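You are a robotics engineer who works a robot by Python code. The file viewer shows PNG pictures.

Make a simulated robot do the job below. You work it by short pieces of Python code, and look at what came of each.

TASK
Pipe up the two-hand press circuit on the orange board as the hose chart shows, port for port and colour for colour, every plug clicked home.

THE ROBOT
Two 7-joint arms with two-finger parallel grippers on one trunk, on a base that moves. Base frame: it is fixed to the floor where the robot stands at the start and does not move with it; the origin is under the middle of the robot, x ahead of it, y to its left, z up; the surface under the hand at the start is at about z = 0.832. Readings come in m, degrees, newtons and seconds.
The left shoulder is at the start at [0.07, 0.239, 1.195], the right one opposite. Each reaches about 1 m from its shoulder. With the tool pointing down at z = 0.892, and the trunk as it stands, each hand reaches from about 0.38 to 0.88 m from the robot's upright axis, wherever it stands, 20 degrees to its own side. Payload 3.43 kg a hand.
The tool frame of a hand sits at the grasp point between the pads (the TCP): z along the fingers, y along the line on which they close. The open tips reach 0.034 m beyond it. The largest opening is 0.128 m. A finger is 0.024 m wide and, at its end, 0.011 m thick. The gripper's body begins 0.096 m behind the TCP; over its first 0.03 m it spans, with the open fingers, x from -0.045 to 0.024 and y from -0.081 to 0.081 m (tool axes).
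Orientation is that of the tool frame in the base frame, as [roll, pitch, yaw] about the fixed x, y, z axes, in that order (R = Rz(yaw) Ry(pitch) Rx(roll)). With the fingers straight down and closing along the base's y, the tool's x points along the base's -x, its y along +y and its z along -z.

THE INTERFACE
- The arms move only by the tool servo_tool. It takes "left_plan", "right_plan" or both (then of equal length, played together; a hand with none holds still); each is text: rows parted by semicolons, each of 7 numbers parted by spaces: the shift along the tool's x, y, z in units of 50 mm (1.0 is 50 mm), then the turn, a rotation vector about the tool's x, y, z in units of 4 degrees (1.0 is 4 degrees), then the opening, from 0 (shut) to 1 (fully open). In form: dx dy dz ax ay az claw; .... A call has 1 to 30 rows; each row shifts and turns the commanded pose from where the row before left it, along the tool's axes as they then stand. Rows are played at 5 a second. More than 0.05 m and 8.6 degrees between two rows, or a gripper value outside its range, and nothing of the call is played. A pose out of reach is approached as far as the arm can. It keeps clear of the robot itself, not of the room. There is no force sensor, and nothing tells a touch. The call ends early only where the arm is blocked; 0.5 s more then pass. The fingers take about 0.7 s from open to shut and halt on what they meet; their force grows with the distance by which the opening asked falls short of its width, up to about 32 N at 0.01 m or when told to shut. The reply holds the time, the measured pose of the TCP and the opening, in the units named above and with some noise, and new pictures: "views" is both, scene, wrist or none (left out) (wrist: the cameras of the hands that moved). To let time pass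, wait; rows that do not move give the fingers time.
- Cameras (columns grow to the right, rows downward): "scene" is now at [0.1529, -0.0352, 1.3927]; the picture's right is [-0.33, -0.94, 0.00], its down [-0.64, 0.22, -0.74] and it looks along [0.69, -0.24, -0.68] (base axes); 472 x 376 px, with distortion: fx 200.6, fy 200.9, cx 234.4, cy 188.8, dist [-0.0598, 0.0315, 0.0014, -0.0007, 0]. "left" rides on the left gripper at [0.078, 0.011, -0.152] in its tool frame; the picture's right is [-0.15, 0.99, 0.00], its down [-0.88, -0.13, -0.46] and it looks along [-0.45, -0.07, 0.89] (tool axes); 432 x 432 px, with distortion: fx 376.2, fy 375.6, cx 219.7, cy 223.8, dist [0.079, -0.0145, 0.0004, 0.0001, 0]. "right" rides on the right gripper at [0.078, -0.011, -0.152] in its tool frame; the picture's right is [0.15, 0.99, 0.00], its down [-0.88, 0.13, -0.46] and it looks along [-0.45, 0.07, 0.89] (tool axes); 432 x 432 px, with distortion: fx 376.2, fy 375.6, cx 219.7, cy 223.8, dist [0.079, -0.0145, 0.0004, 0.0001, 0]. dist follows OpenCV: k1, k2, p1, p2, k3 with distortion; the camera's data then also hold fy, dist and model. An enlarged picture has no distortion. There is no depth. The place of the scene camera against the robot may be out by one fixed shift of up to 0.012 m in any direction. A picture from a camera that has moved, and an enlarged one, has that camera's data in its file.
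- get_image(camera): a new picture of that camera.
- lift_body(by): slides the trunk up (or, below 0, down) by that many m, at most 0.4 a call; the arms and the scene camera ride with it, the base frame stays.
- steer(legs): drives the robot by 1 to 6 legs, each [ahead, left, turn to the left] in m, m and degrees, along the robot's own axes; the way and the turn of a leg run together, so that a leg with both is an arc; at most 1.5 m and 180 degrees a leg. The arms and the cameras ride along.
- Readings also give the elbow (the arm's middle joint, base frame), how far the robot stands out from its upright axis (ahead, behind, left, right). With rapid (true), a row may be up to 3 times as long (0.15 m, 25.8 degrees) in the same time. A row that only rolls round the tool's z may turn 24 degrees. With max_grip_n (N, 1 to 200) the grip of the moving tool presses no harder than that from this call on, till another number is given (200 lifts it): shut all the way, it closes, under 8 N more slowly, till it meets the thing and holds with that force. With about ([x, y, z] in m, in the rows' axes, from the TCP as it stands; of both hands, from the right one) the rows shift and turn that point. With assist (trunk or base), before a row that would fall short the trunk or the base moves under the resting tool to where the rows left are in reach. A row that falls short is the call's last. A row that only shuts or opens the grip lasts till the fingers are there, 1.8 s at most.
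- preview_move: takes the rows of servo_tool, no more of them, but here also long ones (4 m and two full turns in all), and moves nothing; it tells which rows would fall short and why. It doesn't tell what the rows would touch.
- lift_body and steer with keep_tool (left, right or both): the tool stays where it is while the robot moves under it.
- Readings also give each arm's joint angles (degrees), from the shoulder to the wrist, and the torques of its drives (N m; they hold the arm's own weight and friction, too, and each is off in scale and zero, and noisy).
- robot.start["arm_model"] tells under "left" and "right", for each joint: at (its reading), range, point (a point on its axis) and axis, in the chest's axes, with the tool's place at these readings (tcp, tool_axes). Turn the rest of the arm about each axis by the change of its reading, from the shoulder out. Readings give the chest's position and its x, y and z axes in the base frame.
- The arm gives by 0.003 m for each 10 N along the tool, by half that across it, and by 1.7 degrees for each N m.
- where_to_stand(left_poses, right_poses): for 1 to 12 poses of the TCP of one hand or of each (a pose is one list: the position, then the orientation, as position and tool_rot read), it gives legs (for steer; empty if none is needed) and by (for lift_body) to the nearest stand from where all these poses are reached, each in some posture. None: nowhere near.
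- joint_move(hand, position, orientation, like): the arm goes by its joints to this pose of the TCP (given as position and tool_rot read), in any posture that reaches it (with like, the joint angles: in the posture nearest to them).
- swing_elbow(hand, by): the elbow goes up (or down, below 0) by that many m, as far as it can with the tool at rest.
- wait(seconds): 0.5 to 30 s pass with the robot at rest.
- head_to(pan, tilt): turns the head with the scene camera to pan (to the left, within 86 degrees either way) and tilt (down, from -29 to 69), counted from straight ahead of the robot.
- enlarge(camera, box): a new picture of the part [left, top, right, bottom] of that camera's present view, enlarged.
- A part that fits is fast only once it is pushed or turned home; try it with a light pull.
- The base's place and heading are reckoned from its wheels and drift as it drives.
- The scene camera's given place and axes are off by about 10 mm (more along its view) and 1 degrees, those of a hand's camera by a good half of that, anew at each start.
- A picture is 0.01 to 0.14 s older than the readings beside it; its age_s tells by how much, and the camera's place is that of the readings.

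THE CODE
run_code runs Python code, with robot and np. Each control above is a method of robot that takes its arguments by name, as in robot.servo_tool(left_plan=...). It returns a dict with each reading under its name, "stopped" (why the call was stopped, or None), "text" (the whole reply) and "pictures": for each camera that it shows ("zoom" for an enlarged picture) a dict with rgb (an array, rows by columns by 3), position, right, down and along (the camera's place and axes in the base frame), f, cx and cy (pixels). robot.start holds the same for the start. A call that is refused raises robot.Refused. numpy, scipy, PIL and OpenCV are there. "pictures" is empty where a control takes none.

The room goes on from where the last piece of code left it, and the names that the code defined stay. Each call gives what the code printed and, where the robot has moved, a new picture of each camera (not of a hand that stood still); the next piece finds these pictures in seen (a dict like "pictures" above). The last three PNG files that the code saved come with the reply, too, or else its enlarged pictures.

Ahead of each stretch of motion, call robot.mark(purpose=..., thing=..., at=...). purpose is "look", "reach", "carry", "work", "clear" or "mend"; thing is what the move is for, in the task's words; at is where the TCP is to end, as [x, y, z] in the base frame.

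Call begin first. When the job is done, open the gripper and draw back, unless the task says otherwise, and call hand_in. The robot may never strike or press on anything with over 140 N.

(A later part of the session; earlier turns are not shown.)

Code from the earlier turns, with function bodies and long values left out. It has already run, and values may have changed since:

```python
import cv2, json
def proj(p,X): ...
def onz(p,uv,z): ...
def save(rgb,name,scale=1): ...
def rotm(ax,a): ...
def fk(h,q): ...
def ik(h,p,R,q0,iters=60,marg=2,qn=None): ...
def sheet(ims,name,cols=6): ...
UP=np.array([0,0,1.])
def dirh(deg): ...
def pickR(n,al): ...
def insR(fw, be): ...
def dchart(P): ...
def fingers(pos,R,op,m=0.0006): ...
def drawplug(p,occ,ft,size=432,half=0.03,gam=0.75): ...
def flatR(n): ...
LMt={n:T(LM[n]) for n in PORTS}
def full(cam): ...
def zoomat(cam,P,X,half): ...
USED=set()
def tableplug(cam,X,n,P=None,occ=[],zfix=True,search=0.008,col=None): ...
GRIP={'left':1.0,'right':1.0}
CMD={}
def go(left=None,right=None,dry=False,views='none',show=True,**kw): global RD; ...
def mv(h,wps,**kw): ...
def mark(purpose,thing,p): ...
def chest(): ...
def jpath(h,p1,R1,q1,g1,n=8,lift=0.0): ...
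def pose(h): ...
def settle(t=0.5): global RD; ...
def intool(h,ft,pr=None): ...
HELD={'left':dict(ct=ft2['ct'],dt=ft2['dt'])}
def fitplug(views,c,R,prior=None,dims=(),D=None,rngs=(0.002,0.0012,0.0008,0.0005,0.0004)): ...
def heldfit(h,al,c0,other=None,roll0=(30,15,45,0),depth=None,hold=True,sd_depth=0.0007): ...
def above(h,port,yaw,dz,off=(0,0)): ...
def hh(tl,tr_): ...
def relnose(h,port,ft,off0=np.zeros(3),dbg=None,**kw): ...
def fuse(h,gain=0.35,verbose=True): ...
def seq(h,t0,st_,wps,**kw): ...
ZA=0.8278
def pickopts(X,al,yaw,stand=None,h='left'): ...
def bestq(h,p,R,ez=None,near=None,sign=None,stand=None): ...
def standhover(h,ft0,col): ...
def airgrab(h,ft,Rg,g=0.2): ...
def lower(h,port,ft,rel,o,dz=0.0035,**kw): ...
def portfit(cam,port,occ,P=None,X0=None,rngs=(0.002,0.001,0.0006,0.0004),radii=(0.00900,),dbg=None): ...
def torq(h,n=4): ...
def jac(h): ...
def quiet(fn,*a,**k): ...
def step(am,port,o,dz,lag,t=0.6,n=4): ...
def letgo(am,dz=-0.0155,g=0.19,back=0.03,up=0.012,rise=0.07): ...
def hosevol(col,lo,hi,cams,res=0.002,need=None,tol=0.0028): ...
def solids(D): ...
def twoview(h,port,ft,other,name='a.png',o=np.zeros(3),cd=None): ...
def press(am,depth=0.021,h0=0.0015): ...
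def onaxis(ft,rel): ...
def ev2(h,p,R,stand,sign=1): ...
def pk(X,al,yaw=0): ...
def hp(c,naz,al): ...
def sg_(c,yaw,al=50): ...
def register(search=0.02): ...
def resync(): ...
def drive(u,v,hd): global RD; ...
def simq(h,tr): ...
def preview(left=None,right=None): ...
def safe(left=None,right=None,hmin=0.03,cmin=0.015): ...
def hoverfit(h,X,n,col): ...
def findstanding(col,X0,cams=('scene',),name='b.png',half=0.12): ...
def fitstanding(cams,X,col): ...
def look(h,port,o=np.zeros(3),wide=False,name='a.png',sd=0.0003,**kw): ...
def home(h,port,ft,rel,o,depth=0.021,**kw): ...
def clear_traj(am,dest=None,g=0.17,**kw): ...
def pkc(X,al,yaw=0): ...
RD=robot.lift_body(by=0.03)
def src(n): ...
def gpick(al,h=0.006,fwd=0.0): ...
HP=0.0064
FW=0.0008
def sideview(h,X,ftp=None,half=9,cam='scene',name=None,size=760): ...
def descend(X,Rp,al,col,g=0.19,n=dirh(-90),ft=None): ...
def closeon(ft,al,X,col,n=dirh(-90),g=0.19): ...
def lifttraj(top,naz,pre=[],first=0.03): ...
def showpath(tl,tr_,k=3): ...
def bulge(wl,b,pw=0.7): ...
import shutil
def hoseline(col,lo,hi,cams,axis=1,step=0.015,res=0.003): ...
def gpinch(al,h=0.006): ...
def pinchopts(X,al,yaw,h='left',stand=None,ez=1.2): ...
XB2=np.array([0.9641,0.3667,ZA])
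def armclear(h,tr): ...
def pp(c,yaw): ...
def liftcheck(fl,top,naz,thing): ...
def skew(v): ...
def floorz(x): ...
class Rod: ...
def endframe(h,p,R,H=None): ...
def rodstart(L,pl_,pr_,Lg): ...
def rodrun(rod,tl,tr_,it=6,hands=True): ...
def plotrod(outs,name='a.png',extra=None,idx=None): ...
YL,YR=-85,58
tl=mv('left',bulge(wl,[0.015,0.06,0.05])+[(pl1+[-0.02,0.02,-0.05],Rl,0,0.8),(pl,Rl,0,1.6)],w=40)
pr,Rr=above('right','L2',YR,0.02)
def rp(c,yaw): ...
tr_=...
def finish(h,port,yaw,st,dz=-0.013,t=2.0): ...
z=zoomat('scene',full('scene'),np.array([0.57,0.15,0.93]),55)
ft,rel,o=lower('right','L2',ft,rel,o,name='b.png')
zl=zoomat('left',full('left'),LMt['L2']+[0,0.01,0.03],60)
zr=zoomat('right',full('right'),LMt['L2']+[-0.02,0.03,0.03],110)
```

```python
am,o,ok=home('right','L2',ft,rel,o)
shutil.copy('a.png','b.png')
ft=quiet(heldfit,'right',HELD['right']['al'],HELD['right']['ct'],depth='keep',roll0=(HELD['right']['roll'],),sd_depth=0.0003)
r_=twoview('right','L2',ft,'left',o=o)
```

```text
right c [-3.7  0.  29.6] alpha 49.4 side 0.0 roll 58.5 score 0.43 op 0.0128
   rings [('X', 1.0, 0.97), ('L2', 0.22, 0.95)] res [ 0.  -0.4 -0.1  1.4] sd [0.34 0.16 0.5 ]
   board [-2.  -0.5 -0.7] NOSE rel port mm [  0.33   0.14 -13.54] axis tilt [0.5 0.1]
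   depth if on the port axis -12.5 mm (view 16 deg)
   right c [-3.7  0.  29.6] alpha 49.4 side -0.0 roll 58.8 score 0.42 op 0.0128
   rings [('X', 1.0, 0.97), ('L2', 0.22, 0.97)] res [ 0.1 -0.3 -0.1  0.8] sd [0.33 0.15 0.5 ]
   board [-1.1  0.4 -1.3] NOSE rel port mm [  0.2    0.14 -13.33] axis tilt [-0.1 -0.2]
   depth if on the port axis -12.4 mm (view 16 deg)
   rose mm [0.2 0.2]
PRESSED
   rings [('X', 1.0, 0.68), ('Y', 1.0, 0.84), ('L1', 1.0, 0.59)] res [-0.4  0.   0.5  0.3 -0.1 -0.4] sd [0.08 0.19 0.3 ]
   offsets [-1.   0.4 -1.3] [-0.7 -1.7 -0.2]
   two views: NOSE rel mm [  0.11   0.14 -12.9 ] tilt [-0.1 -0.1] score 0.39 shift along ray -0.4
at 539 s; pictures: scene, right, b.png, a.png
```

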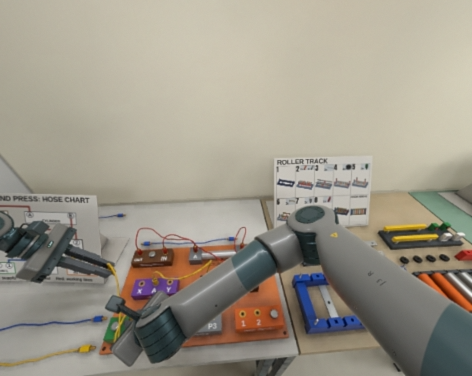

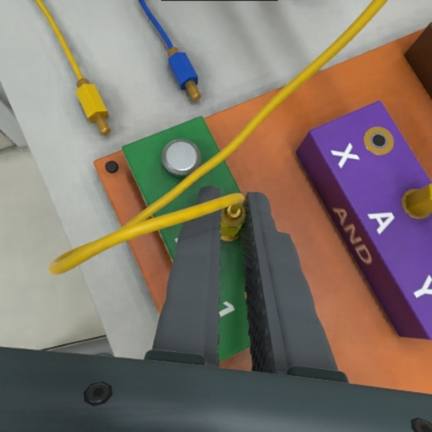

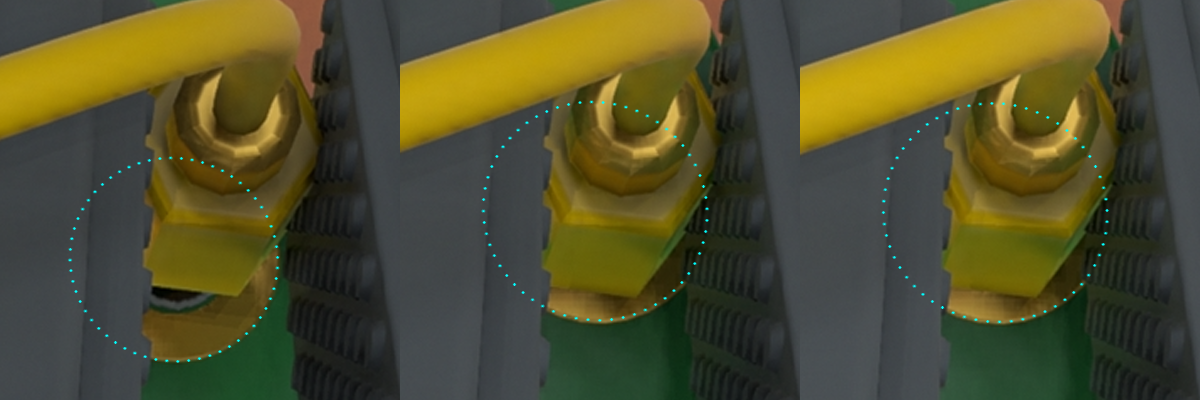

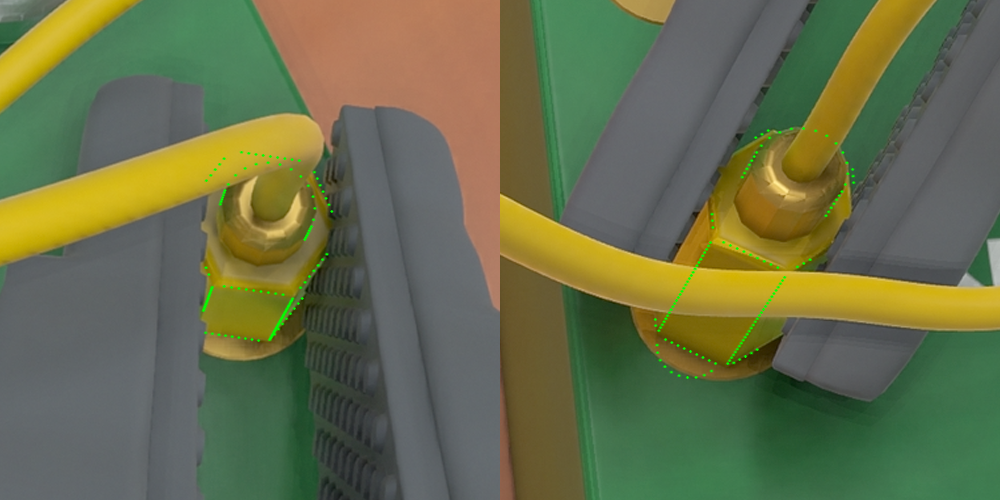

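```python
Rw=insR(dirh(35),38); pw=np.array([0.55,-0.17,1.05])
tr_=clear_traj(am,[(np.array([0.455,0.05,0.99]),insR(dirh(52),39),0.2),(np.array([0.48,-0.08,1.05]),insR(dirh(42),38),0.22),(pw,Rw,0.22)],back=0.05,up=0.014)
pl,Rl=above('left','X',YL,0.02)
tl=[CMD['left']+(0.0,)]*9+mv('left',[(pl+[0,0.005,0.02],Rl,0,1.0),(pl,Rl,0,0.5)],smooth=0.4)
if safe(tl,tr_):
    mark('clear','yellow plug in left button port 2',pw); go(left=tl,right=tr_); USED.add('L2'); settle(); fuse('right',0.5); fuse('left',0.5)
    ft,rel,o=look('left','X')
    z=zoomat('scene',full('scene'),np.array([0.55,0.12,0.9]),55); save(z['rgb'],'b.png',1.6)
```

```text
hand-hand min 0.114 at 0; chart/wall [0.064 0.199] [18  0]
  sim left ok True clear 0.127 end q [27, 92, -60, 122, -67, 35, -64] elbow [0.39 0.54 1.28] max dq 3
  sim right ok False clear 0.149 end q [102, 20, -115, 144, -141, 62, 91] elbow [ 0.51 -0.56  1.37] max dq 6
  preview 19 rows: right hand would fall short: row 13, 14, 15 (row 13: joint 4 at its end (1 is at the shoulder); short by 0.019 m and 1.0 degrees; the last pose is in reach with the trunk moved by 0.05 m; with assist the robot looks for a place from which the rows are in reach)
  NOT MOVED
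at 539 s; pictures: scene
```

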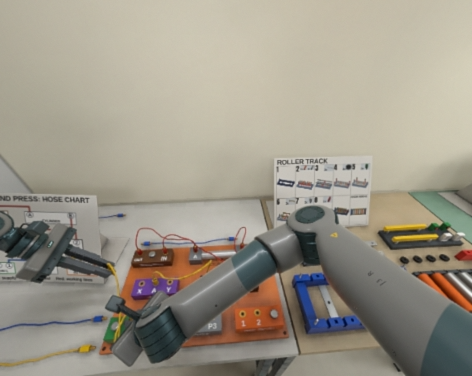

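```python
Rw=insR(dirh(30),36); pw=np.array([0.64,-0.17,1.07])
tr_=clear_traj(am,[(np.array([0.475,0.06,1.0]),insR(dirh(52),38),0.2),(np.array([0.54,-0.02,1.09]),insR(dirh(42),36),0.22),(pw,Rw,0.22)],back=0.05,up=0.014)
if safe(tl,tr_):
    mark('clear','yellow plug in left button port 2',pw); go(left=tl,right=tr_); USED.add('L2'); settle(); fuse('right',0.5); fuse('left',0.5)
    ft,rel,o=look('left','X')
    z=zoomat('scene',full('scene'),np.array([0.55,0.12,0.9]),55); save(z['rgb'],'b.png',1.6)
```

```text
hand-hand min 0.114 at 0; chart/wall [0.064 0.199] [18  0]
  sim left ok True clear 0.127 end q [27, 92, -60, 122, -67, 35, -64] elbow [0.39 0.54 1.28] max dq 3
  sim right ok True clear 0.149 end q [89, 24, -94, 130, -127, 72, 69] elbow [ 0.5  -0.58  1.28] max dq 4
  preview 21 rows: every row is in reach
  left at [0.6162 0.1849 0.934 ] err mm [ 0.4 -1.2 -0.3] deg [-0.09  0.01 -0.02] op 0.0144 q [27, 92, -59, 123, -68, 35, -62] elb [0.39 0.54 1.28]
  right at [ 0.6405 -0.1709  1.0709] err mm [ 0.5 -0.9  0.9] deg [ 0.08 -0.05  0.12] op 0.0288 q [90, 24, -94, 132, -127, 72, 70] elb [ 0.51 -0.58  1.28]
  fuse right cam [ 0.5 -1.3  0.9] read [ 2.8 -2.   0.5] deg [ 0.03 -0.09  0.03]
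  fuse left cam [ 0.3 -1.3 -0.2] read [ 0.1 -2.   0.4] deg [-0.09  0.01 -0.03]
   left c [ 3.  -0.  34.1] alpha 50.9 side 0.3 roll 31.5 score 0.69 op 0.0144
   rings [('X', 0.51, 0.89), ('Y', 1.0, 0.82), ('L1', 1.0, 0.99)] res [ 0.2  0.2 -0.1 -0.1  0.  -0. ] sd [0.08 0.16 0.28]
   board [-0.4 -1.  -0.8] NOSE rel port mm [ 0.48 -0.57 20.69] axis tilt [-0.4 -0.1]
at 544 s; pictures: scene, right, left, a.png, b.png
```

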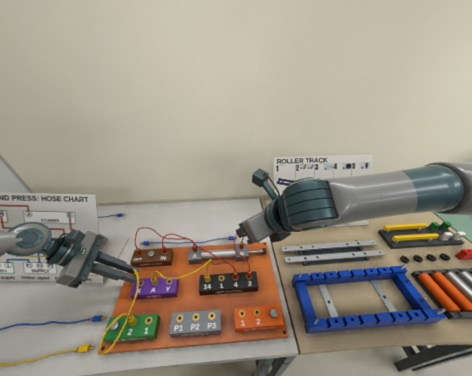

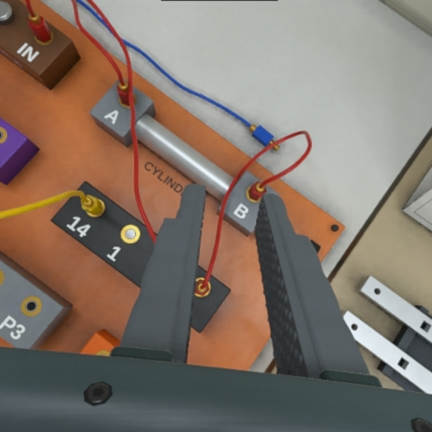

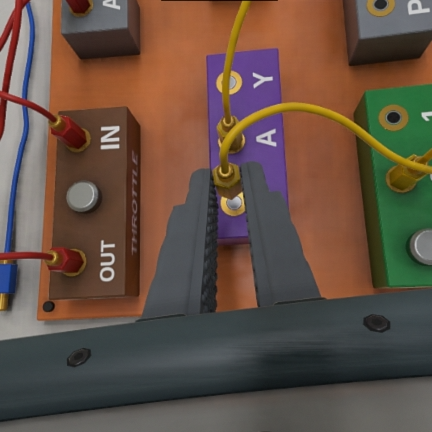

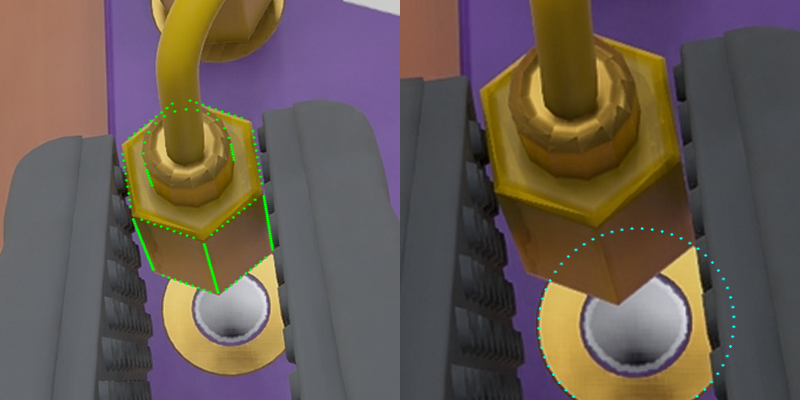

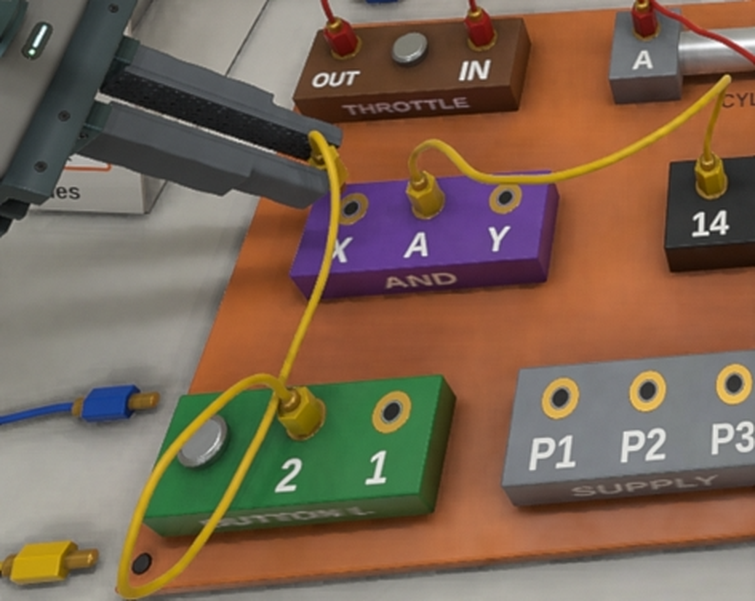

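```python
ft,rel,o=lower('left','X',ft,rel,o)
```

```text
left c [ 2.6  0.1 33.9] alpha 47.6 side 1.0 roll 32.5 score 0.55 op 0.0144
   rings [('X', 0.47, 0.79), ('Y', 1.0, 0.8), ('L1', 1.0, 0.99)] res [ 0.7 -0.8 -0.4 -0.6  0.   1.7] sd [0.09 0.2  0.29]
   board [-0.4  0.6 -0.7] NOSE rel port mm [-1.03  2.69  2.7 ] axis tilt [-0.9  3.6]
at 546 s; pictures: scene, left, a.png
```

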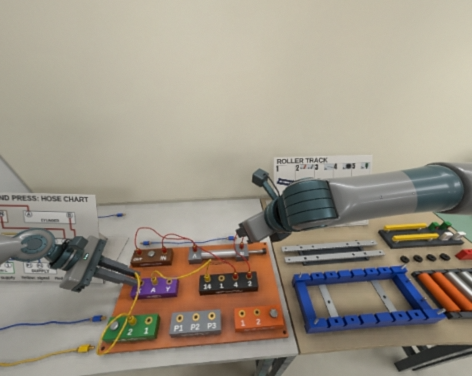

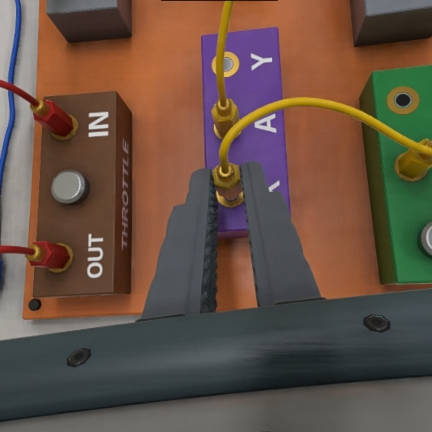

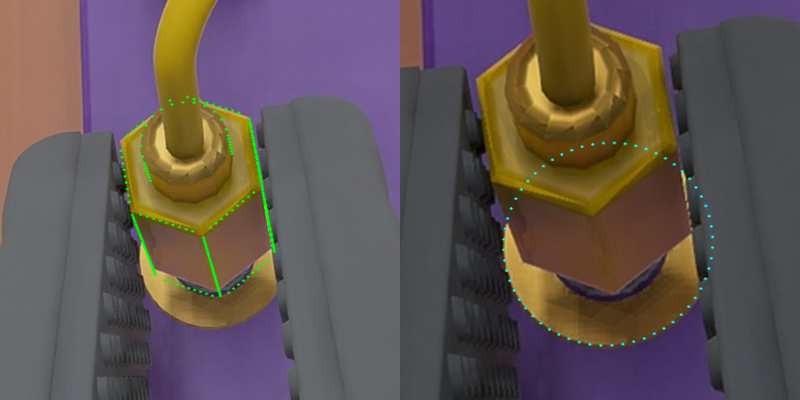

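```python
print(HELD['left'])
ft,rel,o=look('left','X',o,wide=True)
```

```text
{'ct': array([ 0.003 , -0.    ,  0.0341]), 'dt': array([-0.6308,  0.0059,  0.7759]), 'al': np.float64(50.886507976729746), 'roll': np.float64(28.46420042781599)}
   left c [ 2.6  0.  33.9] alpha 47.5 side 1.0 roll 32.5 score 0.55 op 0.0144
   rings [('X', 0.47, 0.79), ('Y', 1.0, 0.8), ('L1', 1.0, 0.99)] res [ 0.5 -0.6 -0.4 -0.7  0.1  1.6] sd [0.09 0.19 0.28]
   board [-0.4  0.6 -0.7] NOSE rel port mm [-1.    2.68  2.71] axis tilt [-0.9  3.7]
at 546 s; pictures: a.png
```

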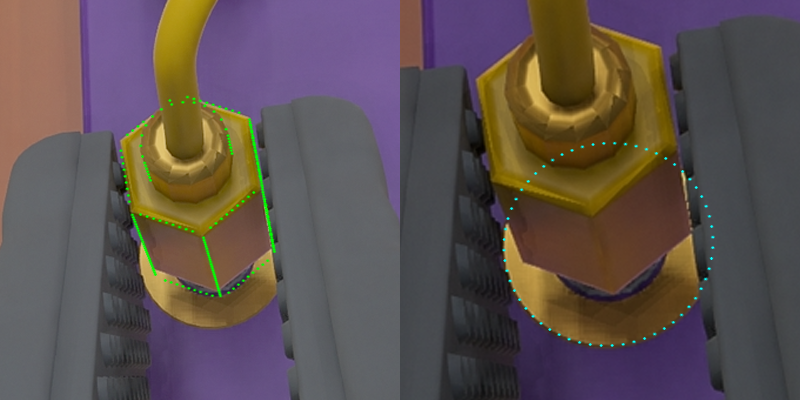

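```python
def lookfix(h,port,o=np.zeros(3),name='a.png',**kw):
    H=HELD[h]; p,R=pose(h); d=R@H['dt']; d/=np.linalg.norm(d); y=R[:,1]-(R[:,1]@d)*d; y/=np.linalg.norm(y); X=p+R@H['ct']
    occ=fingers(p,R,max(RD[h+'_opening'],0.0125)+0.0012,m=0.0002); P=full(h); dep=(X-P['position'])@P['along']; z=zoomat(h,P,X,max(36,P['f']*0.028/dep)); r0=np.linalg.norm(X-z['position'])
    pr=lambda c,Rq:list((Rq[:,2]-d)/0.0008)+[(np.linalg.norm(c-z['position'])-r0)/0.0002]
    ft=max([fitplug([(z,occ)],X,np.c_[y,np.cross(d,y),d]@rotm([0,0,1],np.radians(r)),prior=pr,rngs=(0.0008,0.0005,0.0004)) for r in (H['roll'],-H['roll'])],key=lambda f:f['score'])
    ft['ims']=[drawplug(z,occ,ft,400,half=0.022)]; ft['views']=[(z,occ)]; ft['ct'],ft['dt'],s=intool(h,ft,(p,R)); ft['pr']=(p,R); ft['al']=H['al']; ft['roll']=H['roll']; print('  ',h,s)
    rel,o=relnose(h,port,ft,o,[],**kw)
    m=ft['c']+ft['R'][:,2]*0.008; u=proj(z,m); k=200/(z['f']*0.016/((m-z['position'])@z['along']))
    ft['close']=cv2.warpAffine(z['rgb'],np.array([[k,0,200-u[0]*k],[0,k,200-u[1]*k]]),(400,400),flags=cv2.INTER_CUBIC)
    for q in proj(z,LMt[port]+o+0.0091*np.array([dirh(a) for a in range(0,360,6)]))*k+[200-u[0]*k,200-u[1]*k]: cv2.circle(ft['close'],(int(q[0]*16),int(q[1]*16)),12,(0,255,255),-1,cv2.LINE_AA,4)
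    if name: sheet(ft['ims']+[ft['close']],name,2)
    return ft,rel,o
ft,rel,o=lookfix('left','X',o); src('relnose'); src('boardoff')
```

```text
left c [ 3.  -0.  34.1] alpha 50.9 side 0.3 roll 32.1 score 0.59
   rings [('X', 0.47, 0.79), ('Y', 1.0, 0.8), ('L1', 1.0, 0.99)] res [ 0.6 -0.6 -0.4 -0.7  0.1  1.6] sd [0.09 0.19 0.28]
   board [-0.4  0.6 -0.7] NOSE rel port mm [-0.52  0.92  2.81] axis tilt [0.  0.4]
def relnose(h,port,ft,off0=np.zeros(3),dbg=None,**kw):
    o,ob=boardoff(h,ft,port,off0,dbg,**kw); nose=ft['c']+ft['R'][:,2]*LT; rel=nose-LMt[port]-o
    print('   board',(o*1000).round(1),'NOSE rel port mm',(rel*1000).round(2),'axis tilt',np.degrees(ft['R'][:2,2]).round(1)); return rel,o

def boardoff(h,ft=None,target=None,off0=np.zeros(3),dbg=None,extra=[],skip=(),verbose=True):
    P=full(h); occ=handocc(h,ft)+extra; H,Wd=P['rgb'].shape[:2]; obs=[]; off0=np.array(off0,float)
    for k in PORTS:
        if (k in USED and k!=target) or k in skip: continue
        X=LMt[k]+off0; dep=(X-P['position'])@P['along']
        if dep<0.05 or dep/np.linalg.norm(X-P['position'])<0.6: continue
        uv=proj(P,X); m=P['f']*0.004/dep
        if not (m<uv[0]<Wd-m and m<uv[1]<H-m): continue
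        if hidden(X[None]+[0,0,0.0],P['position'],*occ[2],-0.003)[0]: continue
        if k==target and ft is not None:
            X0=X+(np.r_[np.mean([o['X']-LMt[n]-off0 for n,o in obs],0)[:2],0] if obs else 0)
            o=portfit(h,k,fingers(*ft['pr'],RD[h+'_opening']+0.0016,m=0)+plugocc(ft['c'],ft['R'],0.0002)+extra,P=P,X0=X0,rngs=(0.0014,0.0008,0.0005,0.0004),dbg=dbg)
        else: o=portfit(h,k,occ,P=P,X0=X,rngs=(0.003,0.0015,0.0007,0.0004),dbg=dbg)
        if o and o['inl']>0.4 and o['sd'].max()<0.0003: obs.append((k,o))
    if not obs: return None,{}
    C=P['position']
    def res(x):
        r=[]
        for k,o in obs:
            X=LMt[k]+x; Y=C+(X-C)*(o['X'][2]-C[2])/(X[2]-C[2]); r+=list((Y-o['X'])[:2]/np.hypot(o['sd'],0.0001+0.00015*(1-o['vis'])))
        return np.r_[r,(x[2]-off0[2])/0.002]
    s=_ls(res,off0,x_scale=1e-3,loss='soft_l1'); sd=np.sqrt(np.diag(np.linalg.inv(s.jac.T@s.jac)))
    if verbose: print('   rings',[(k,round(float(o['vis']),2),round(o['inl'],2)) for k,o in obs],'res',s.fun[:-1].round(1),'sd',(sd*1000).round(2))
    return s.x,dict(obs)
at 546 s; pictures: a.png
```

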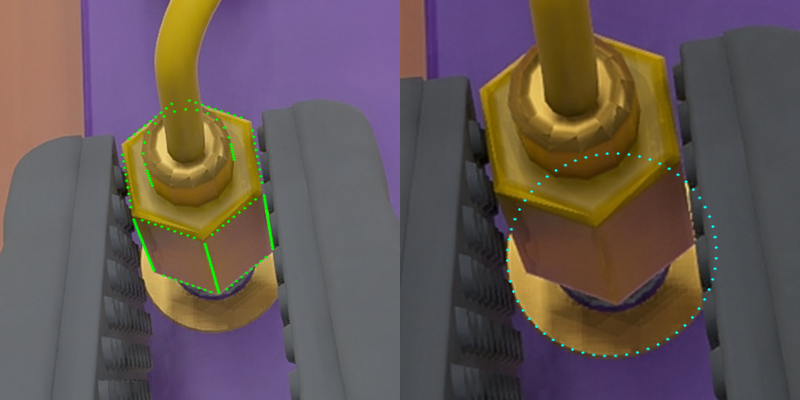

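```python
look_free=look
def look(h,port,o=np.zeros(3),wide=False,name='a.png',sd=0.0003,**kw):
    import io,contextlib
    b1=io.StringIO(); b2=io.StringIO()
    with contextlib.redirect_stdout(b1): r1=look_free(h,port,o,wide=wide,name=None,sd=sd,**kw)
    if abs(r1[0]['al']-HELD[h]['al'])<1.0 and abs(r1[0]['dt'][1]-HELD[h]['dt'][1])<0.012: r,b=r1,b1
    else:
        with contextlib.redirect_stdout(b2): r2=lookfix(h,port,o,name=None,**kw)
        r,b=(r1,b1) if r1[0]['score']>r2[0]['score']+0.02 else (r2,b2); print('   free/fixed score %.2f %.2f, free alpha %.1f'%(r1[0]['score'],r2[0]['score'],r1[0]['al']))
    print(b.getvalue(),end='')
    if name: sheet(r[0]['ims']+[r[0]['close']],name,2)
    return r
am,o,ok=home('left','X',ft,rel,o)
```

```text
left c [ 3.  0. 34.] alpha 50.7 side 0.6 roll 32.2 score 0.53 op 0.0144
   rings [('X', 0.36, 0.86), ('Y', 1.0, 0.8), ('L1', 1.0, 0.9)] res [-0.5  0.1  0.4  0.7 -0.2 -0.8] sd [0.09 0.18 0.26]
   board [-0.9  0.3 -0.3] NOSE rel port mm [ -0.01  -0.25 -13.26] axis tilt [-0.1 -0. ]
   depth if on the port axis -12.6 mm (view 19 deg)
   left c [ 3.  0. 34.] alpha 50.7 side 0.6 roll 32.3 score 0.55 op 0.0144
   rings [('X', 0.36, 0.9), ('Y', 1.0, 0.79), ('L1', 1.0, 0.9)] res [-0.6  0.4  0.3  0.3 -0.  -0.5] sd [0.09 0.17 0.26]
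   board [-0.2 -0.4 -1. ] NOSE rel port mm [ -0.05  -0.1  -12.97] axis tilt [-0.1  0.6]
   depth if on the port axis -12.5 mm (view 18 deg)
   rose mm [0.1 0.3]
PRESSED
at 551 s; pictures: scene, left, a.png
```

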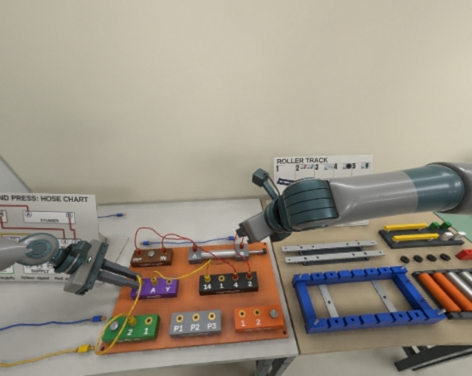

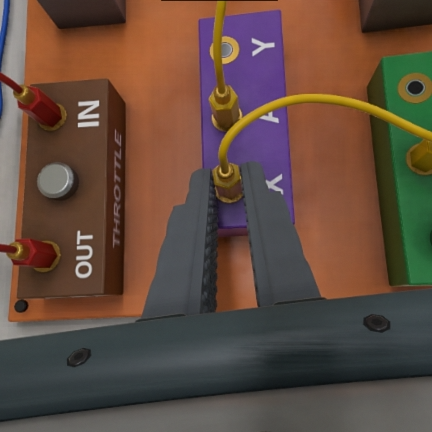

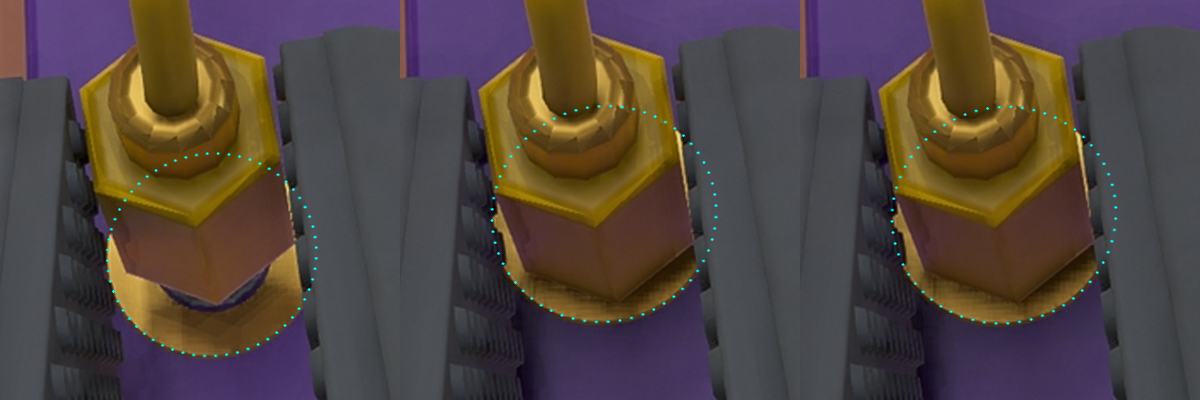

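```python
f_=tableplug('scene',XB2,dirh(-90),col='B'); XB2=f_['c']; print(XB2,np.degrees(np.arctan2(f_['R'][1,2],f_['R'][0,2])),f_['score']); save(f_['z']['rgb'],'a.png')
def leavepath(am,wps_fn,back=0.03,up=0.012,rise=(0,0,0.05),g=0.17,**kw):
    h=am.h; t0,s0,wp=letgo(am,dz=-0.0145,g=g,back=back,up=up); pm=wp[0][0]-am.fw*0.01+np.array(rise); Rb=wp[0][1]
    keep=CMD[h]; gk=GRIP[h]; CMD[h]=(pm,Rb); GRIP[h]=g
    try: wl=wps_fn()
    finally: CMD[h]=keep; GRIP[h]=gk
    return seq(h,t0,s0,wp[:1]+[(pm,Rb,g)]+wl,**kw)
def simq2(h,tr):
    C,c=chest(); q=np.array(RD[h+'_joint angles']); t=np.linspace(0,1,14)[:,None]; out=[]
    for p,R,g in tr:
        q,ok=ik(h,(p-c)@C,C.T@R,q,marg=0.5); P=fk(h,q)[2]@C.T+c; out.append((dchart(P[3]*(1-t)+P[5]*t)-0.06).min())
    print('  chart-forearm',np.round(out[::3]+out[-1:],3),'end q',q.round().astype(int).tolist(),'elbow',P[3].round(2))
for ALp,yw in ((-50,-5),(-55,-4),(-58,-6)):
    Rq=pickR(dirh(-90+yw),ALp); pg=XB2-Rq@gpinch(ALp,0.006); ph=pg+[-0.004,-0.012,0.035]; pv=np.array([0.93,0.17,0.97]); Rv=pickR(dirh(-90-25),ALp)
    ql=bestq('left',pv,Rv,ez=1.24)
    tl=leavepath(am,lambda:bulge(jpath('left',pv,Rv,ql,0.2,lift=0.1),[0,-0.04,0])+[(ph,Rq,0.2,1.3)],smooth=0.5,w=42,v=0.18)
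    print(ALp,yw,len(tl),pinchopts(XB2,ALp,yw)); simq2('left',tl+[(pg,Rq,0.2)]); hh(tl,None)
```

```text
[0.9641 0.3669 0.8278] -89.72105230568692 0.7800982941354961
-50 -5 38 forearm 0.039 (best 0.072) hand-chart 0.139 wall 0.015/0.004 q [80, 29, -138, 40, -102, 72, 126] elb [0.67 0.21 1.2 ]
  chart-forearm [0.112 0.113 0.13  0.127 0.123 0.139 0.129 0.115 0.1   0.086 0.076 0.044 0.018 0.02 ] end q [60, 33, -70, 40, -156, 90, 112] elbow [0.64 0.25 1.11]
  hand-hand min 0.193 at 29; chart/wall [0.013 0.373] [37  0]
-55 -4 39 forearm 0.053 (best 0.084) hand-chart 0.144 wall 0.014/0.003 q [77, 26, -136, 34, -105, 76, 126] elb [0.67 0.19 1.17]
  chart-forearm [0.112 0.113 0.13  0.127 0.12  0.136 0.129 0.121 0.109 0.093 0.084 0.061 0.034 0.038 0.038] end q [62, 30, -77, 35, -156, 89, 115] elbow [0.64 0.22 1.11]
  hand-hand min 0.178 at 30; chart/wall [0.012 0.373] [38  0]
-58 -6 39 forearm 0.055 (best 0.090) hand-chart 0.144 wall 0.018/0.008 q [76, 26, -136, 36, -110, 77, 128] elb [0.67 0.2  1.17]
  chart-forearm [0.112 0.113 0.131 0.125 0.117 0.134 0.127 0.123 0.112 0.097 0.087 0.064 0.036 0.039 0.039] end q [62, 31, -81, 37, -155, 89, 117] elbow [0.64 0.23 1.11]
  hand-hand min 0.170 at 30; chart/wall [0.017 0.373] [38  0]
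at 551 s; pictures: a.png
```

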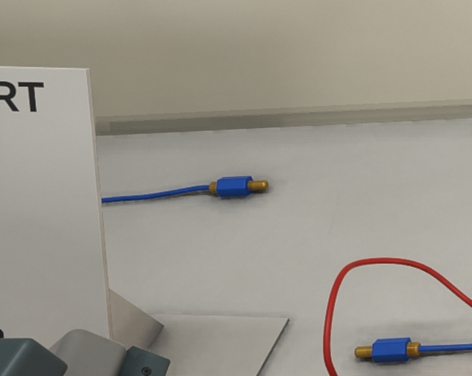

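```python
ALp=-56; yw=-6
Rq=pickR(dirh(-90+yw),ALp); pg=XB2-Rq@gpinch(ALp,0.006); ph=pg+[-0.003,-0.012,0.033]; pv=np.array([0.93,0.16,0.96]); Rv=pickR(dirh(-90-22),ALp)
ql=bestq('left',pv,Rv,ez=1.24)
tl=leavepath(am,lambda:bulge(jpath('left',pv,Rv,ql,0.2,lift=0.11),[0,-0.04,0])+[(ph,Rq,0.2,1.3)],smooth=0.5,w=42,v=0.18)
simq2('left',tl); armclear('left',tl); print(np.array([t[0] for t in tl[::3]]).round(2).tolist())
if safe(left=tl):
    mark('reach','blue hose behind the chart',pg); go(left=tl); USED.add('X'); settle(); fuse('left',0.5)
    ft=hoverfit('left',XB2,dirh(-90),'B'); save(ft['im'],'a.png')
```

```text
chart-forearm [0.112 0.113 0.13  0.128 0.118 0.136 0.129 0.126 0.116 0.101 0.093 0.076 0.043 0.028 0.028] end q [64, 35, -83, 47, -152, 95, 118] elbow [0.64 0.25 1.13]
  arm to other hand 0.171 at 31
[[0.62, 0.18, 0.9], [0.62, 0.19, 0.9], [0.61, 0.21, 0.93], [0.64, 0.2, 0.99], [0.69, 0.17, 1.03], [0.73, 0.16, 1.06], [0.78, 0.15, 1.07], [0.82, 0.15, 1.06], [0.86, 0.15, 1.03], [0.89, 0.16, 1.0], [0.92, 0.16, 0.97], [0.94, 0.21, 0.94], [0.95, 0.29, 0.9], [0.96, 0.34, 0.88]]
  hand-hand min 0.173 at 31; chart/wall [0.015 0.373] [39  0]
  sim left ok True clear 0.028 end q [64, 35, -83, 47, -152, 95, 118] elbow [0.64 0.25 1.13] max dq 15
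  preview 40 rows: every row is in reach
  left at [0.9569 0.3373 0.8842] err mm [-2.2  1.3  0.5] deg [0.31 0.23 0.32] op 0.0245 q [73, 35, -106, 49, -134, 91, 126] elb [0.66 0.25 1.18]
  fuse left cam [-2.1  1.2  0.4] read [-0.3  1.9  0.6] deg [0.35 0.18 0.26]
  plug [0.9636 0.3666 0.8276] vs known [-0.5 -0.3 -0.2] n az -90.1 in tool c [-30.1   2.1  56.5] alpha -56.0 side 5.8 roll 32.5 score 0.70
at 561 s; pictures: scene, left, a.png
```

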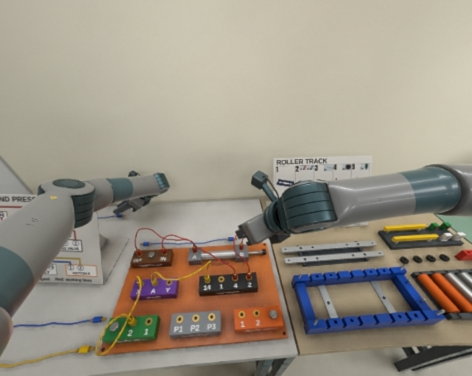

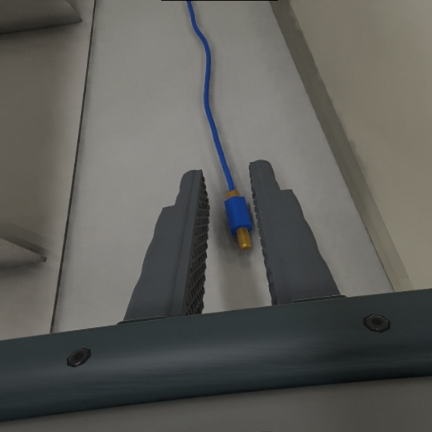

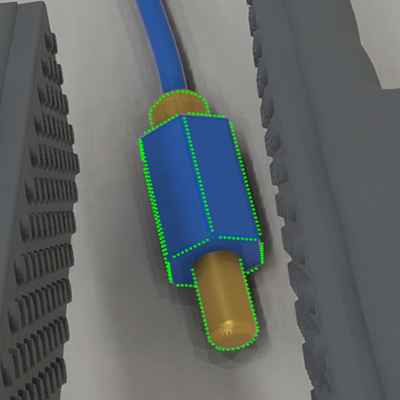

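```python
X=ft['c'].copy(); X[2]=ZA; pg=X-Rq@gpinch(ALp,0.0062)
t=mv('left',[(pg+[0,-0.001,0.012],Rq,0.2,0.5),(pg,Rq,0.2,0.5)],v=0.06,smooth=0.4); simq2('left',t)
go(left=t+[(pg,Rq,0.0)],show=False,max_grip_n=14); settle(); print(RD['left_opening'])
P=full('left'); z=zoomat('left',P,X,70); save(z['rgb'],'a.png',1.2)
```

```text
chart-forearm [0.033 0.034 0.037 0.037] end q [69, 31, -105, 37, -134, 84, 123] elbow [0.65 0.22 1.15]
0.0151
at 564 s; pictures: scene, left, a.png
```

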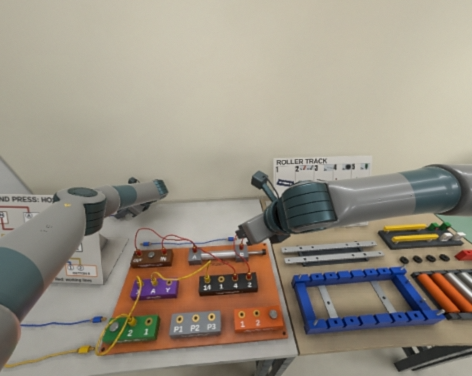

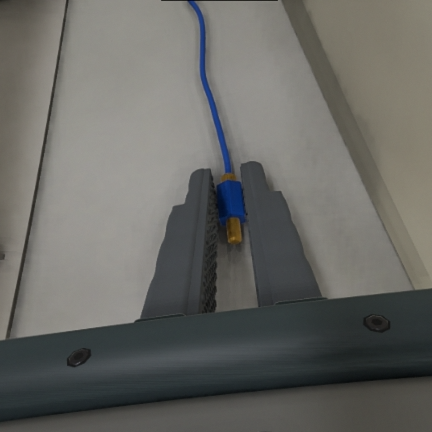

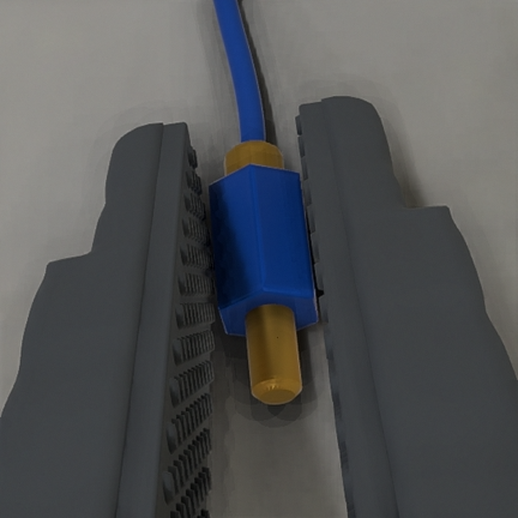

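```python
p0,R0=CMD['left']; gp=gpinch(ALp,0.0062); c0=p0+R0@gp; z0=c0[2]
tl=mv('left',[pp(c0+[-0.002,-0.008,0.005],-6)+(0.3,),pp([0.925,0.24,z0+0.007],-10),pp([0.908,0.09,z0+0.007],-12),pp([0.91,-0.03,z0+0.005],-14),pp([0.912,-0.057,z0+0.001],-14)+(0.5,)],v=0.13,smooth=0.5)
armclear('left',tl); simq2('left',tl)
if safe(left=tl):
    mark('carry','blue hose, out from behind the chart',tl[-1][0]); go(left=tl); op=RD['left_opening']; fuse('left',0.4)
    if op>0.011:
        p0,R0=CMD['left']; mark('clear','blue plug',p0); go(left=[(p0,R0,0.2)]*2,show=False,max_grip_n=200); settle()
        X=np.array([0.912,-0.057,ZA]); P=full('left'); occ=fingers(*CMD['left'],RD['left_opening'])
        ft=tableplug('left',X,dirh(-102),P=P,occ=occ,col='B'); print(ft['c'],np.degrees(np.arctan2(ft['R'][1,2],ft['R'][0,2])),ft['score']); save(ft['im'],'a.png')
```

```text
arm to other hand -0.037 at 19
  chart-forearm [0.037 0.049 0.082 0.12  0.163 0.23  0.334 0.33  0.33 ] end q [68, -8, -107, 23, -131, 100, 130] elbow [ 0.62 -0.06  1.13]
  hand-hand min 0.131 at 15; chart/wall [0.013 0.373] [0 0]
  sim left ok False clear 0.038 end q [68, -8, -107, 23, -131, 100, 130] elbow [ 0.62 -0.06  1.13] max dq 10
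  preview 22 rows: left hand would fall short: row 21 (row 21: the arm is stretched; short by 0.007 m and 0.0 degrees; the last pose is in reach with the trunk moved by -0.05 m; with assist the robot looks for a place from which the rows are in reach)
  NOT MOVED
at 564 s; pictures: scene
```

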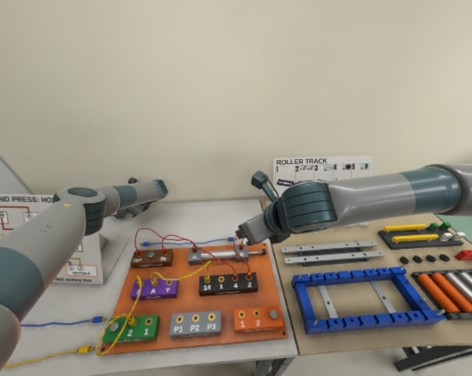

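```python
tl=mv('left',[pp(c0+[-0.002,-0.008,0.005],-6)+(0.3,),pp([0.928,0.24,z0+0.007],-10),pp([0.912,0.09,z0+0.007],-13),pp([0.915,-0.01,z0+0.005],-17),pp([0.918,-0.033,z0+0.001],-18)+(0.5,)],v=0.13,smooth=0.5)
pw=np.array([0.64,-0.26,1.06]); tr_=mv('right',[(pw,insR(dirh(25),36),0.22,1.6)])
keep=CMD['right']; CMD['right']=tr_[-1][:2]; ac=armclear('left',tl); CMD['right']=keep
if ac>0.02 and safe(tl,tr_):
    mark('carry','blue hose, out from behind the chart',tl[-1][0]); go(left=tl,right=tr_); op=RD['left_opening']; fuse('left',0.4)
    if op>0.011:
        p0,R0=CMD['left']; mark('clear','blue plug',p0); go(left=[(p0,R0,0.2)]*2,show=False,max_grip_n=200); settle()
        X=np.array([0.918,-0.033,ZA]); P=full('left'); occ=fingers(*CMD['left'],RD['left_opening'])
        ft=tableplug('left',X,dirh(-104),P=P,occ=occ,col='B'); print(ft['c'],np.degrees(np.arctan2(ft['R'][1,2],ft['R'][0,2])),ft['score']); save(ft['im'],'a.png')
```

```text
arm to other hand 0.061 at 20
  hand-hand min 0.121 at 20; chart/wall [0.013 0.373] [0 0]
  sim left ok True clear 0.038 end q [68, -3, -105, 30, -134, 99, 129] elbow [ 0.63 -0.03  1.13] max dq 4
  sim right ok True clear 0.321 end q [88, 36, -96, 133, -128, 69, 66] elbow [ 0.44 -0.65  1.28] max dq 2
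  preview 21 rows: every row is in reach
  left at [ 0.9103 -0.0505  0.85  ] err mm [-1.8  0.5 -1.5] deg [ 0.16 -0.15 -0.2 ] op 0.013 q [70, -2, -107, 35, -133, 101, 132] elb [ 0.64 -0.01  1.13]
  right at [ 0.6389 -0.2576  1.059 ] err mm [-1.1  2.4 -1. ] deg [ 0.1  -0.23  0.04] op 0.0288 q [89, 36, -96, 135, -129, 70, 68] elb [ 0.45 -0.64  1.28]
  fuse left cam [-1.8  0.5 -1.5] read [-0.5 -0.6 -1.2] deg [ 0.16 -0.15 -0.2 ]
[ 0.9228 -0.0334  0.8278] -102.48183371648513 0.7163817113709854
at 571 s; pictures: scene, right, left, a.png
```

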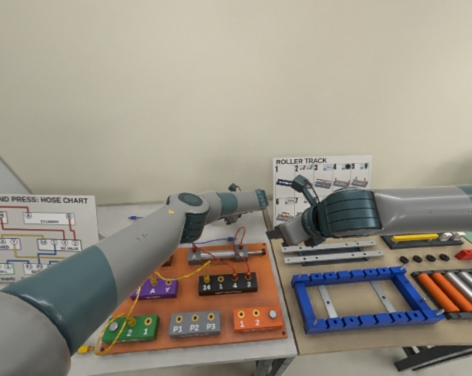

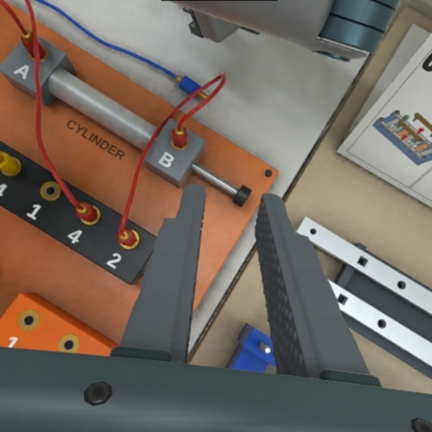

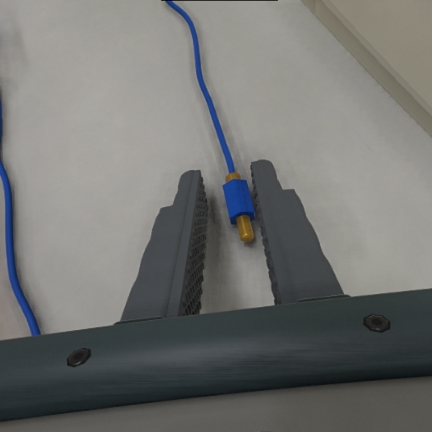

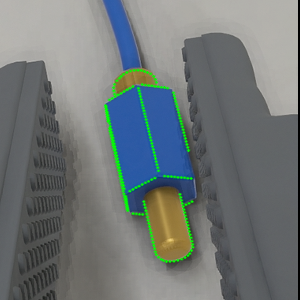

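```python
X=ft['c'].copy(); n_=dirh(-102.5)
def tipover(X,AL,YAW,n_):
    Rp=pickR(dirh(-90+YAW),AL); pg=X-Rp@gpick(AL,HP,FW); ph=pg-n_*0.008+UP*0.033
    p0,R0=CMD['left']; tip=np.array([0,0,0.03]); wp=[(p0+UP*0.018+[0.002,0,0],R0,0.22,0.4)]
    for al,yw,dz in ((-28,-15,0.04),(0,-12,0.045),(25,YAW,0.045)):
        R=pickR(dirh(-90+yw),al); wp.append((X+UP*dz-R@tip,R,0.22))
    return Rp,pg,ph,mv('left',wp+[(ph,Rp,0.22)],w=40,smooth=0.5)
for AL,YAW in ((49,-11),(47,-12),(45,-12)):
    Rp,pg,ph,tl=tipover(X,AL,YAW,n_); print(AL,YAW,np.round(pickopts(X,AL,YAW),3)); simq2('left',tl+[(pg,Rp,0)])
save(ft['im'],'a.png')
```

```text
49 -11 [ 0.038  0.051  0.153  0.023 31.048 71.296]
  chart-forearm [0.296 0.258 0.183 0.127 0.076 0.031 0.042 0.042] end q [58, 27, -54, 31, -71, 80, 81] elbow [0.64 0.21 1.1 ]
47 -12 [ 0.042  0.056  0.156  0.021 31.675 72.415]
  chart-forearm [0.296 0.26  0.185 0.129 0.081 0.035 0.045 0.045] end q [59, 27, -55, 32, -73, 80, 82] elbow [0.64 0.21 1.11]
45 -12 [ 0.042  0.059  0.157  0.022 34.551 74.767]
  chart-forearm [0.296 0.261 0.187 0.132 0.084 0.037 0.044 0.044] end q [59, 28, -56, 35, -74, 79, 84] elbow [0.64 0.21 1.11]
at 571 s; pictures: a.png
```

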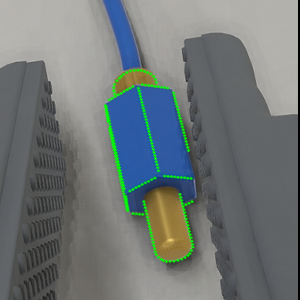

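```python
AL,YAW=49,-10
Rp,pg,ph,tl=tipover(X,AL,YAW,n_)
if safe(left=tl):
    mark('reach','blue hose plug',pg); go(left=tl); settle(); fuse('left',0.5)
    f2=tableplug('scene',X,n_,col='B'); print('scene',f2['c'],f2['score'],np.degrees(np.arctan2(f2['R'][1,2],f2['R'][0,2])))
    if f2['score']>0.5 and np.linalg.norm(f2['c']-X)<0.004: X=(X+f2['c'])/2
    ft=hoverfit('left',X,n_,'B'); save(ft['im'],'b.png'); sideview('left',X,dict(c=X,R=flatR(n_)),name='a.png',size=500)
```

```text
hand-hand min 0.119 at 2; chart/wall [0.018 0.373] [17  0]
  sim left ok True clear 0.020 end q [58, 32, -53, 40, -71, 79, 87] elbow [0.64 0.24 1.11] max dq 8
  preview 18 rows: every row is in reach
  left at [ 0.9288 -0.0017  0.8887] err mm [0.2 0.7 2.9] deg [ 0.08 -0.1   0.12] op 0.0273 q [58, 33, -53, 44, -71, 79, 89] elb [0.63 0.25 1.11]
  fuse left cam [-0.1  0.3  2.5] read [-0.1  1.2  2.3] deg [ 0.08 -0.09  0.11]
scene [ 0.9222 -0.0332  0.8278] 0.7799432181319922 -102.4371399843
  plug [ 0.9217 -0.0322  0.826 ] vs known [-0.8  1.1 -1.8] n az -102.7 in tool c [25.7 -1.5 63.3] alpha 48.6 side -2.7 roll 29.6 score 0.75
at 576 s; pictures: scene, left, b.png, a.png
```

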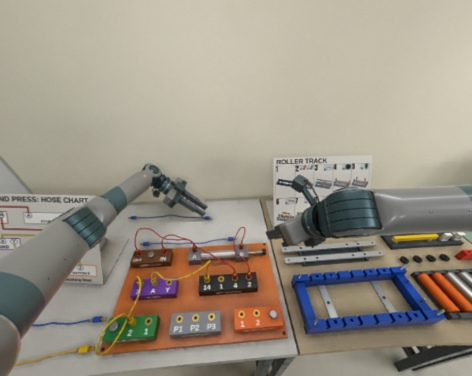

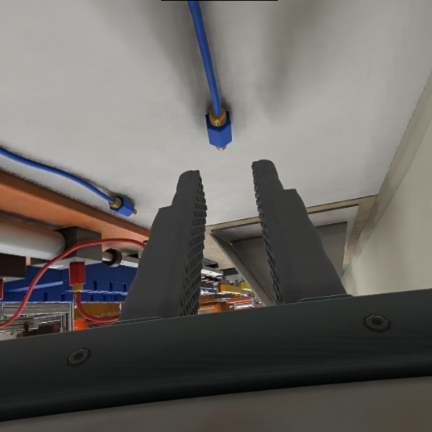

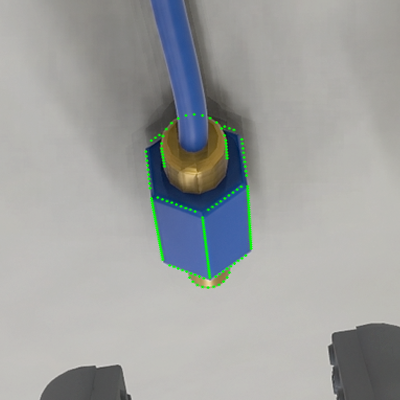

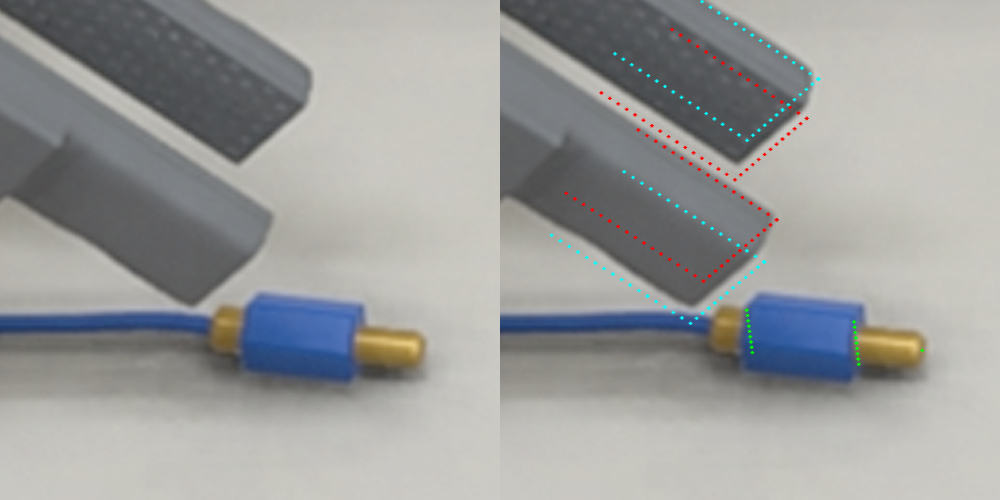

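```python
P=full('scene'); f3=tableplug('scene',onz(P,np.array([133,217.]),ZA),dirh(90),P=P,col='B'); print(f3['c'],f3['score'],np.linalg.norm(f3['c']-X))
ft=descend(X,Rp,AL,'B',g=0.19,n=n_,ft=ft)
```

```text
[0.947  0.2982 0.8278] 0.7591932200291619 0.33243811787255095
  fuse left cam [ 0.6 -1.6  0.7] read [ 1.1 -0.1 -0.4] deg [-0.11  0.02  0.03]
  plug [ 0.9209 -0.0325  0.8262] vs known [-1.5  0.8 -1.6] n az -102.7 in tool c [ 3.5 -1.  34.5] alpha 49.8 side -2.7 roll 29.5 score 0.70
  wanted [ 3.4  0.  34.1]
at 578 s; pictures: scene, left, b.png, a.png
```

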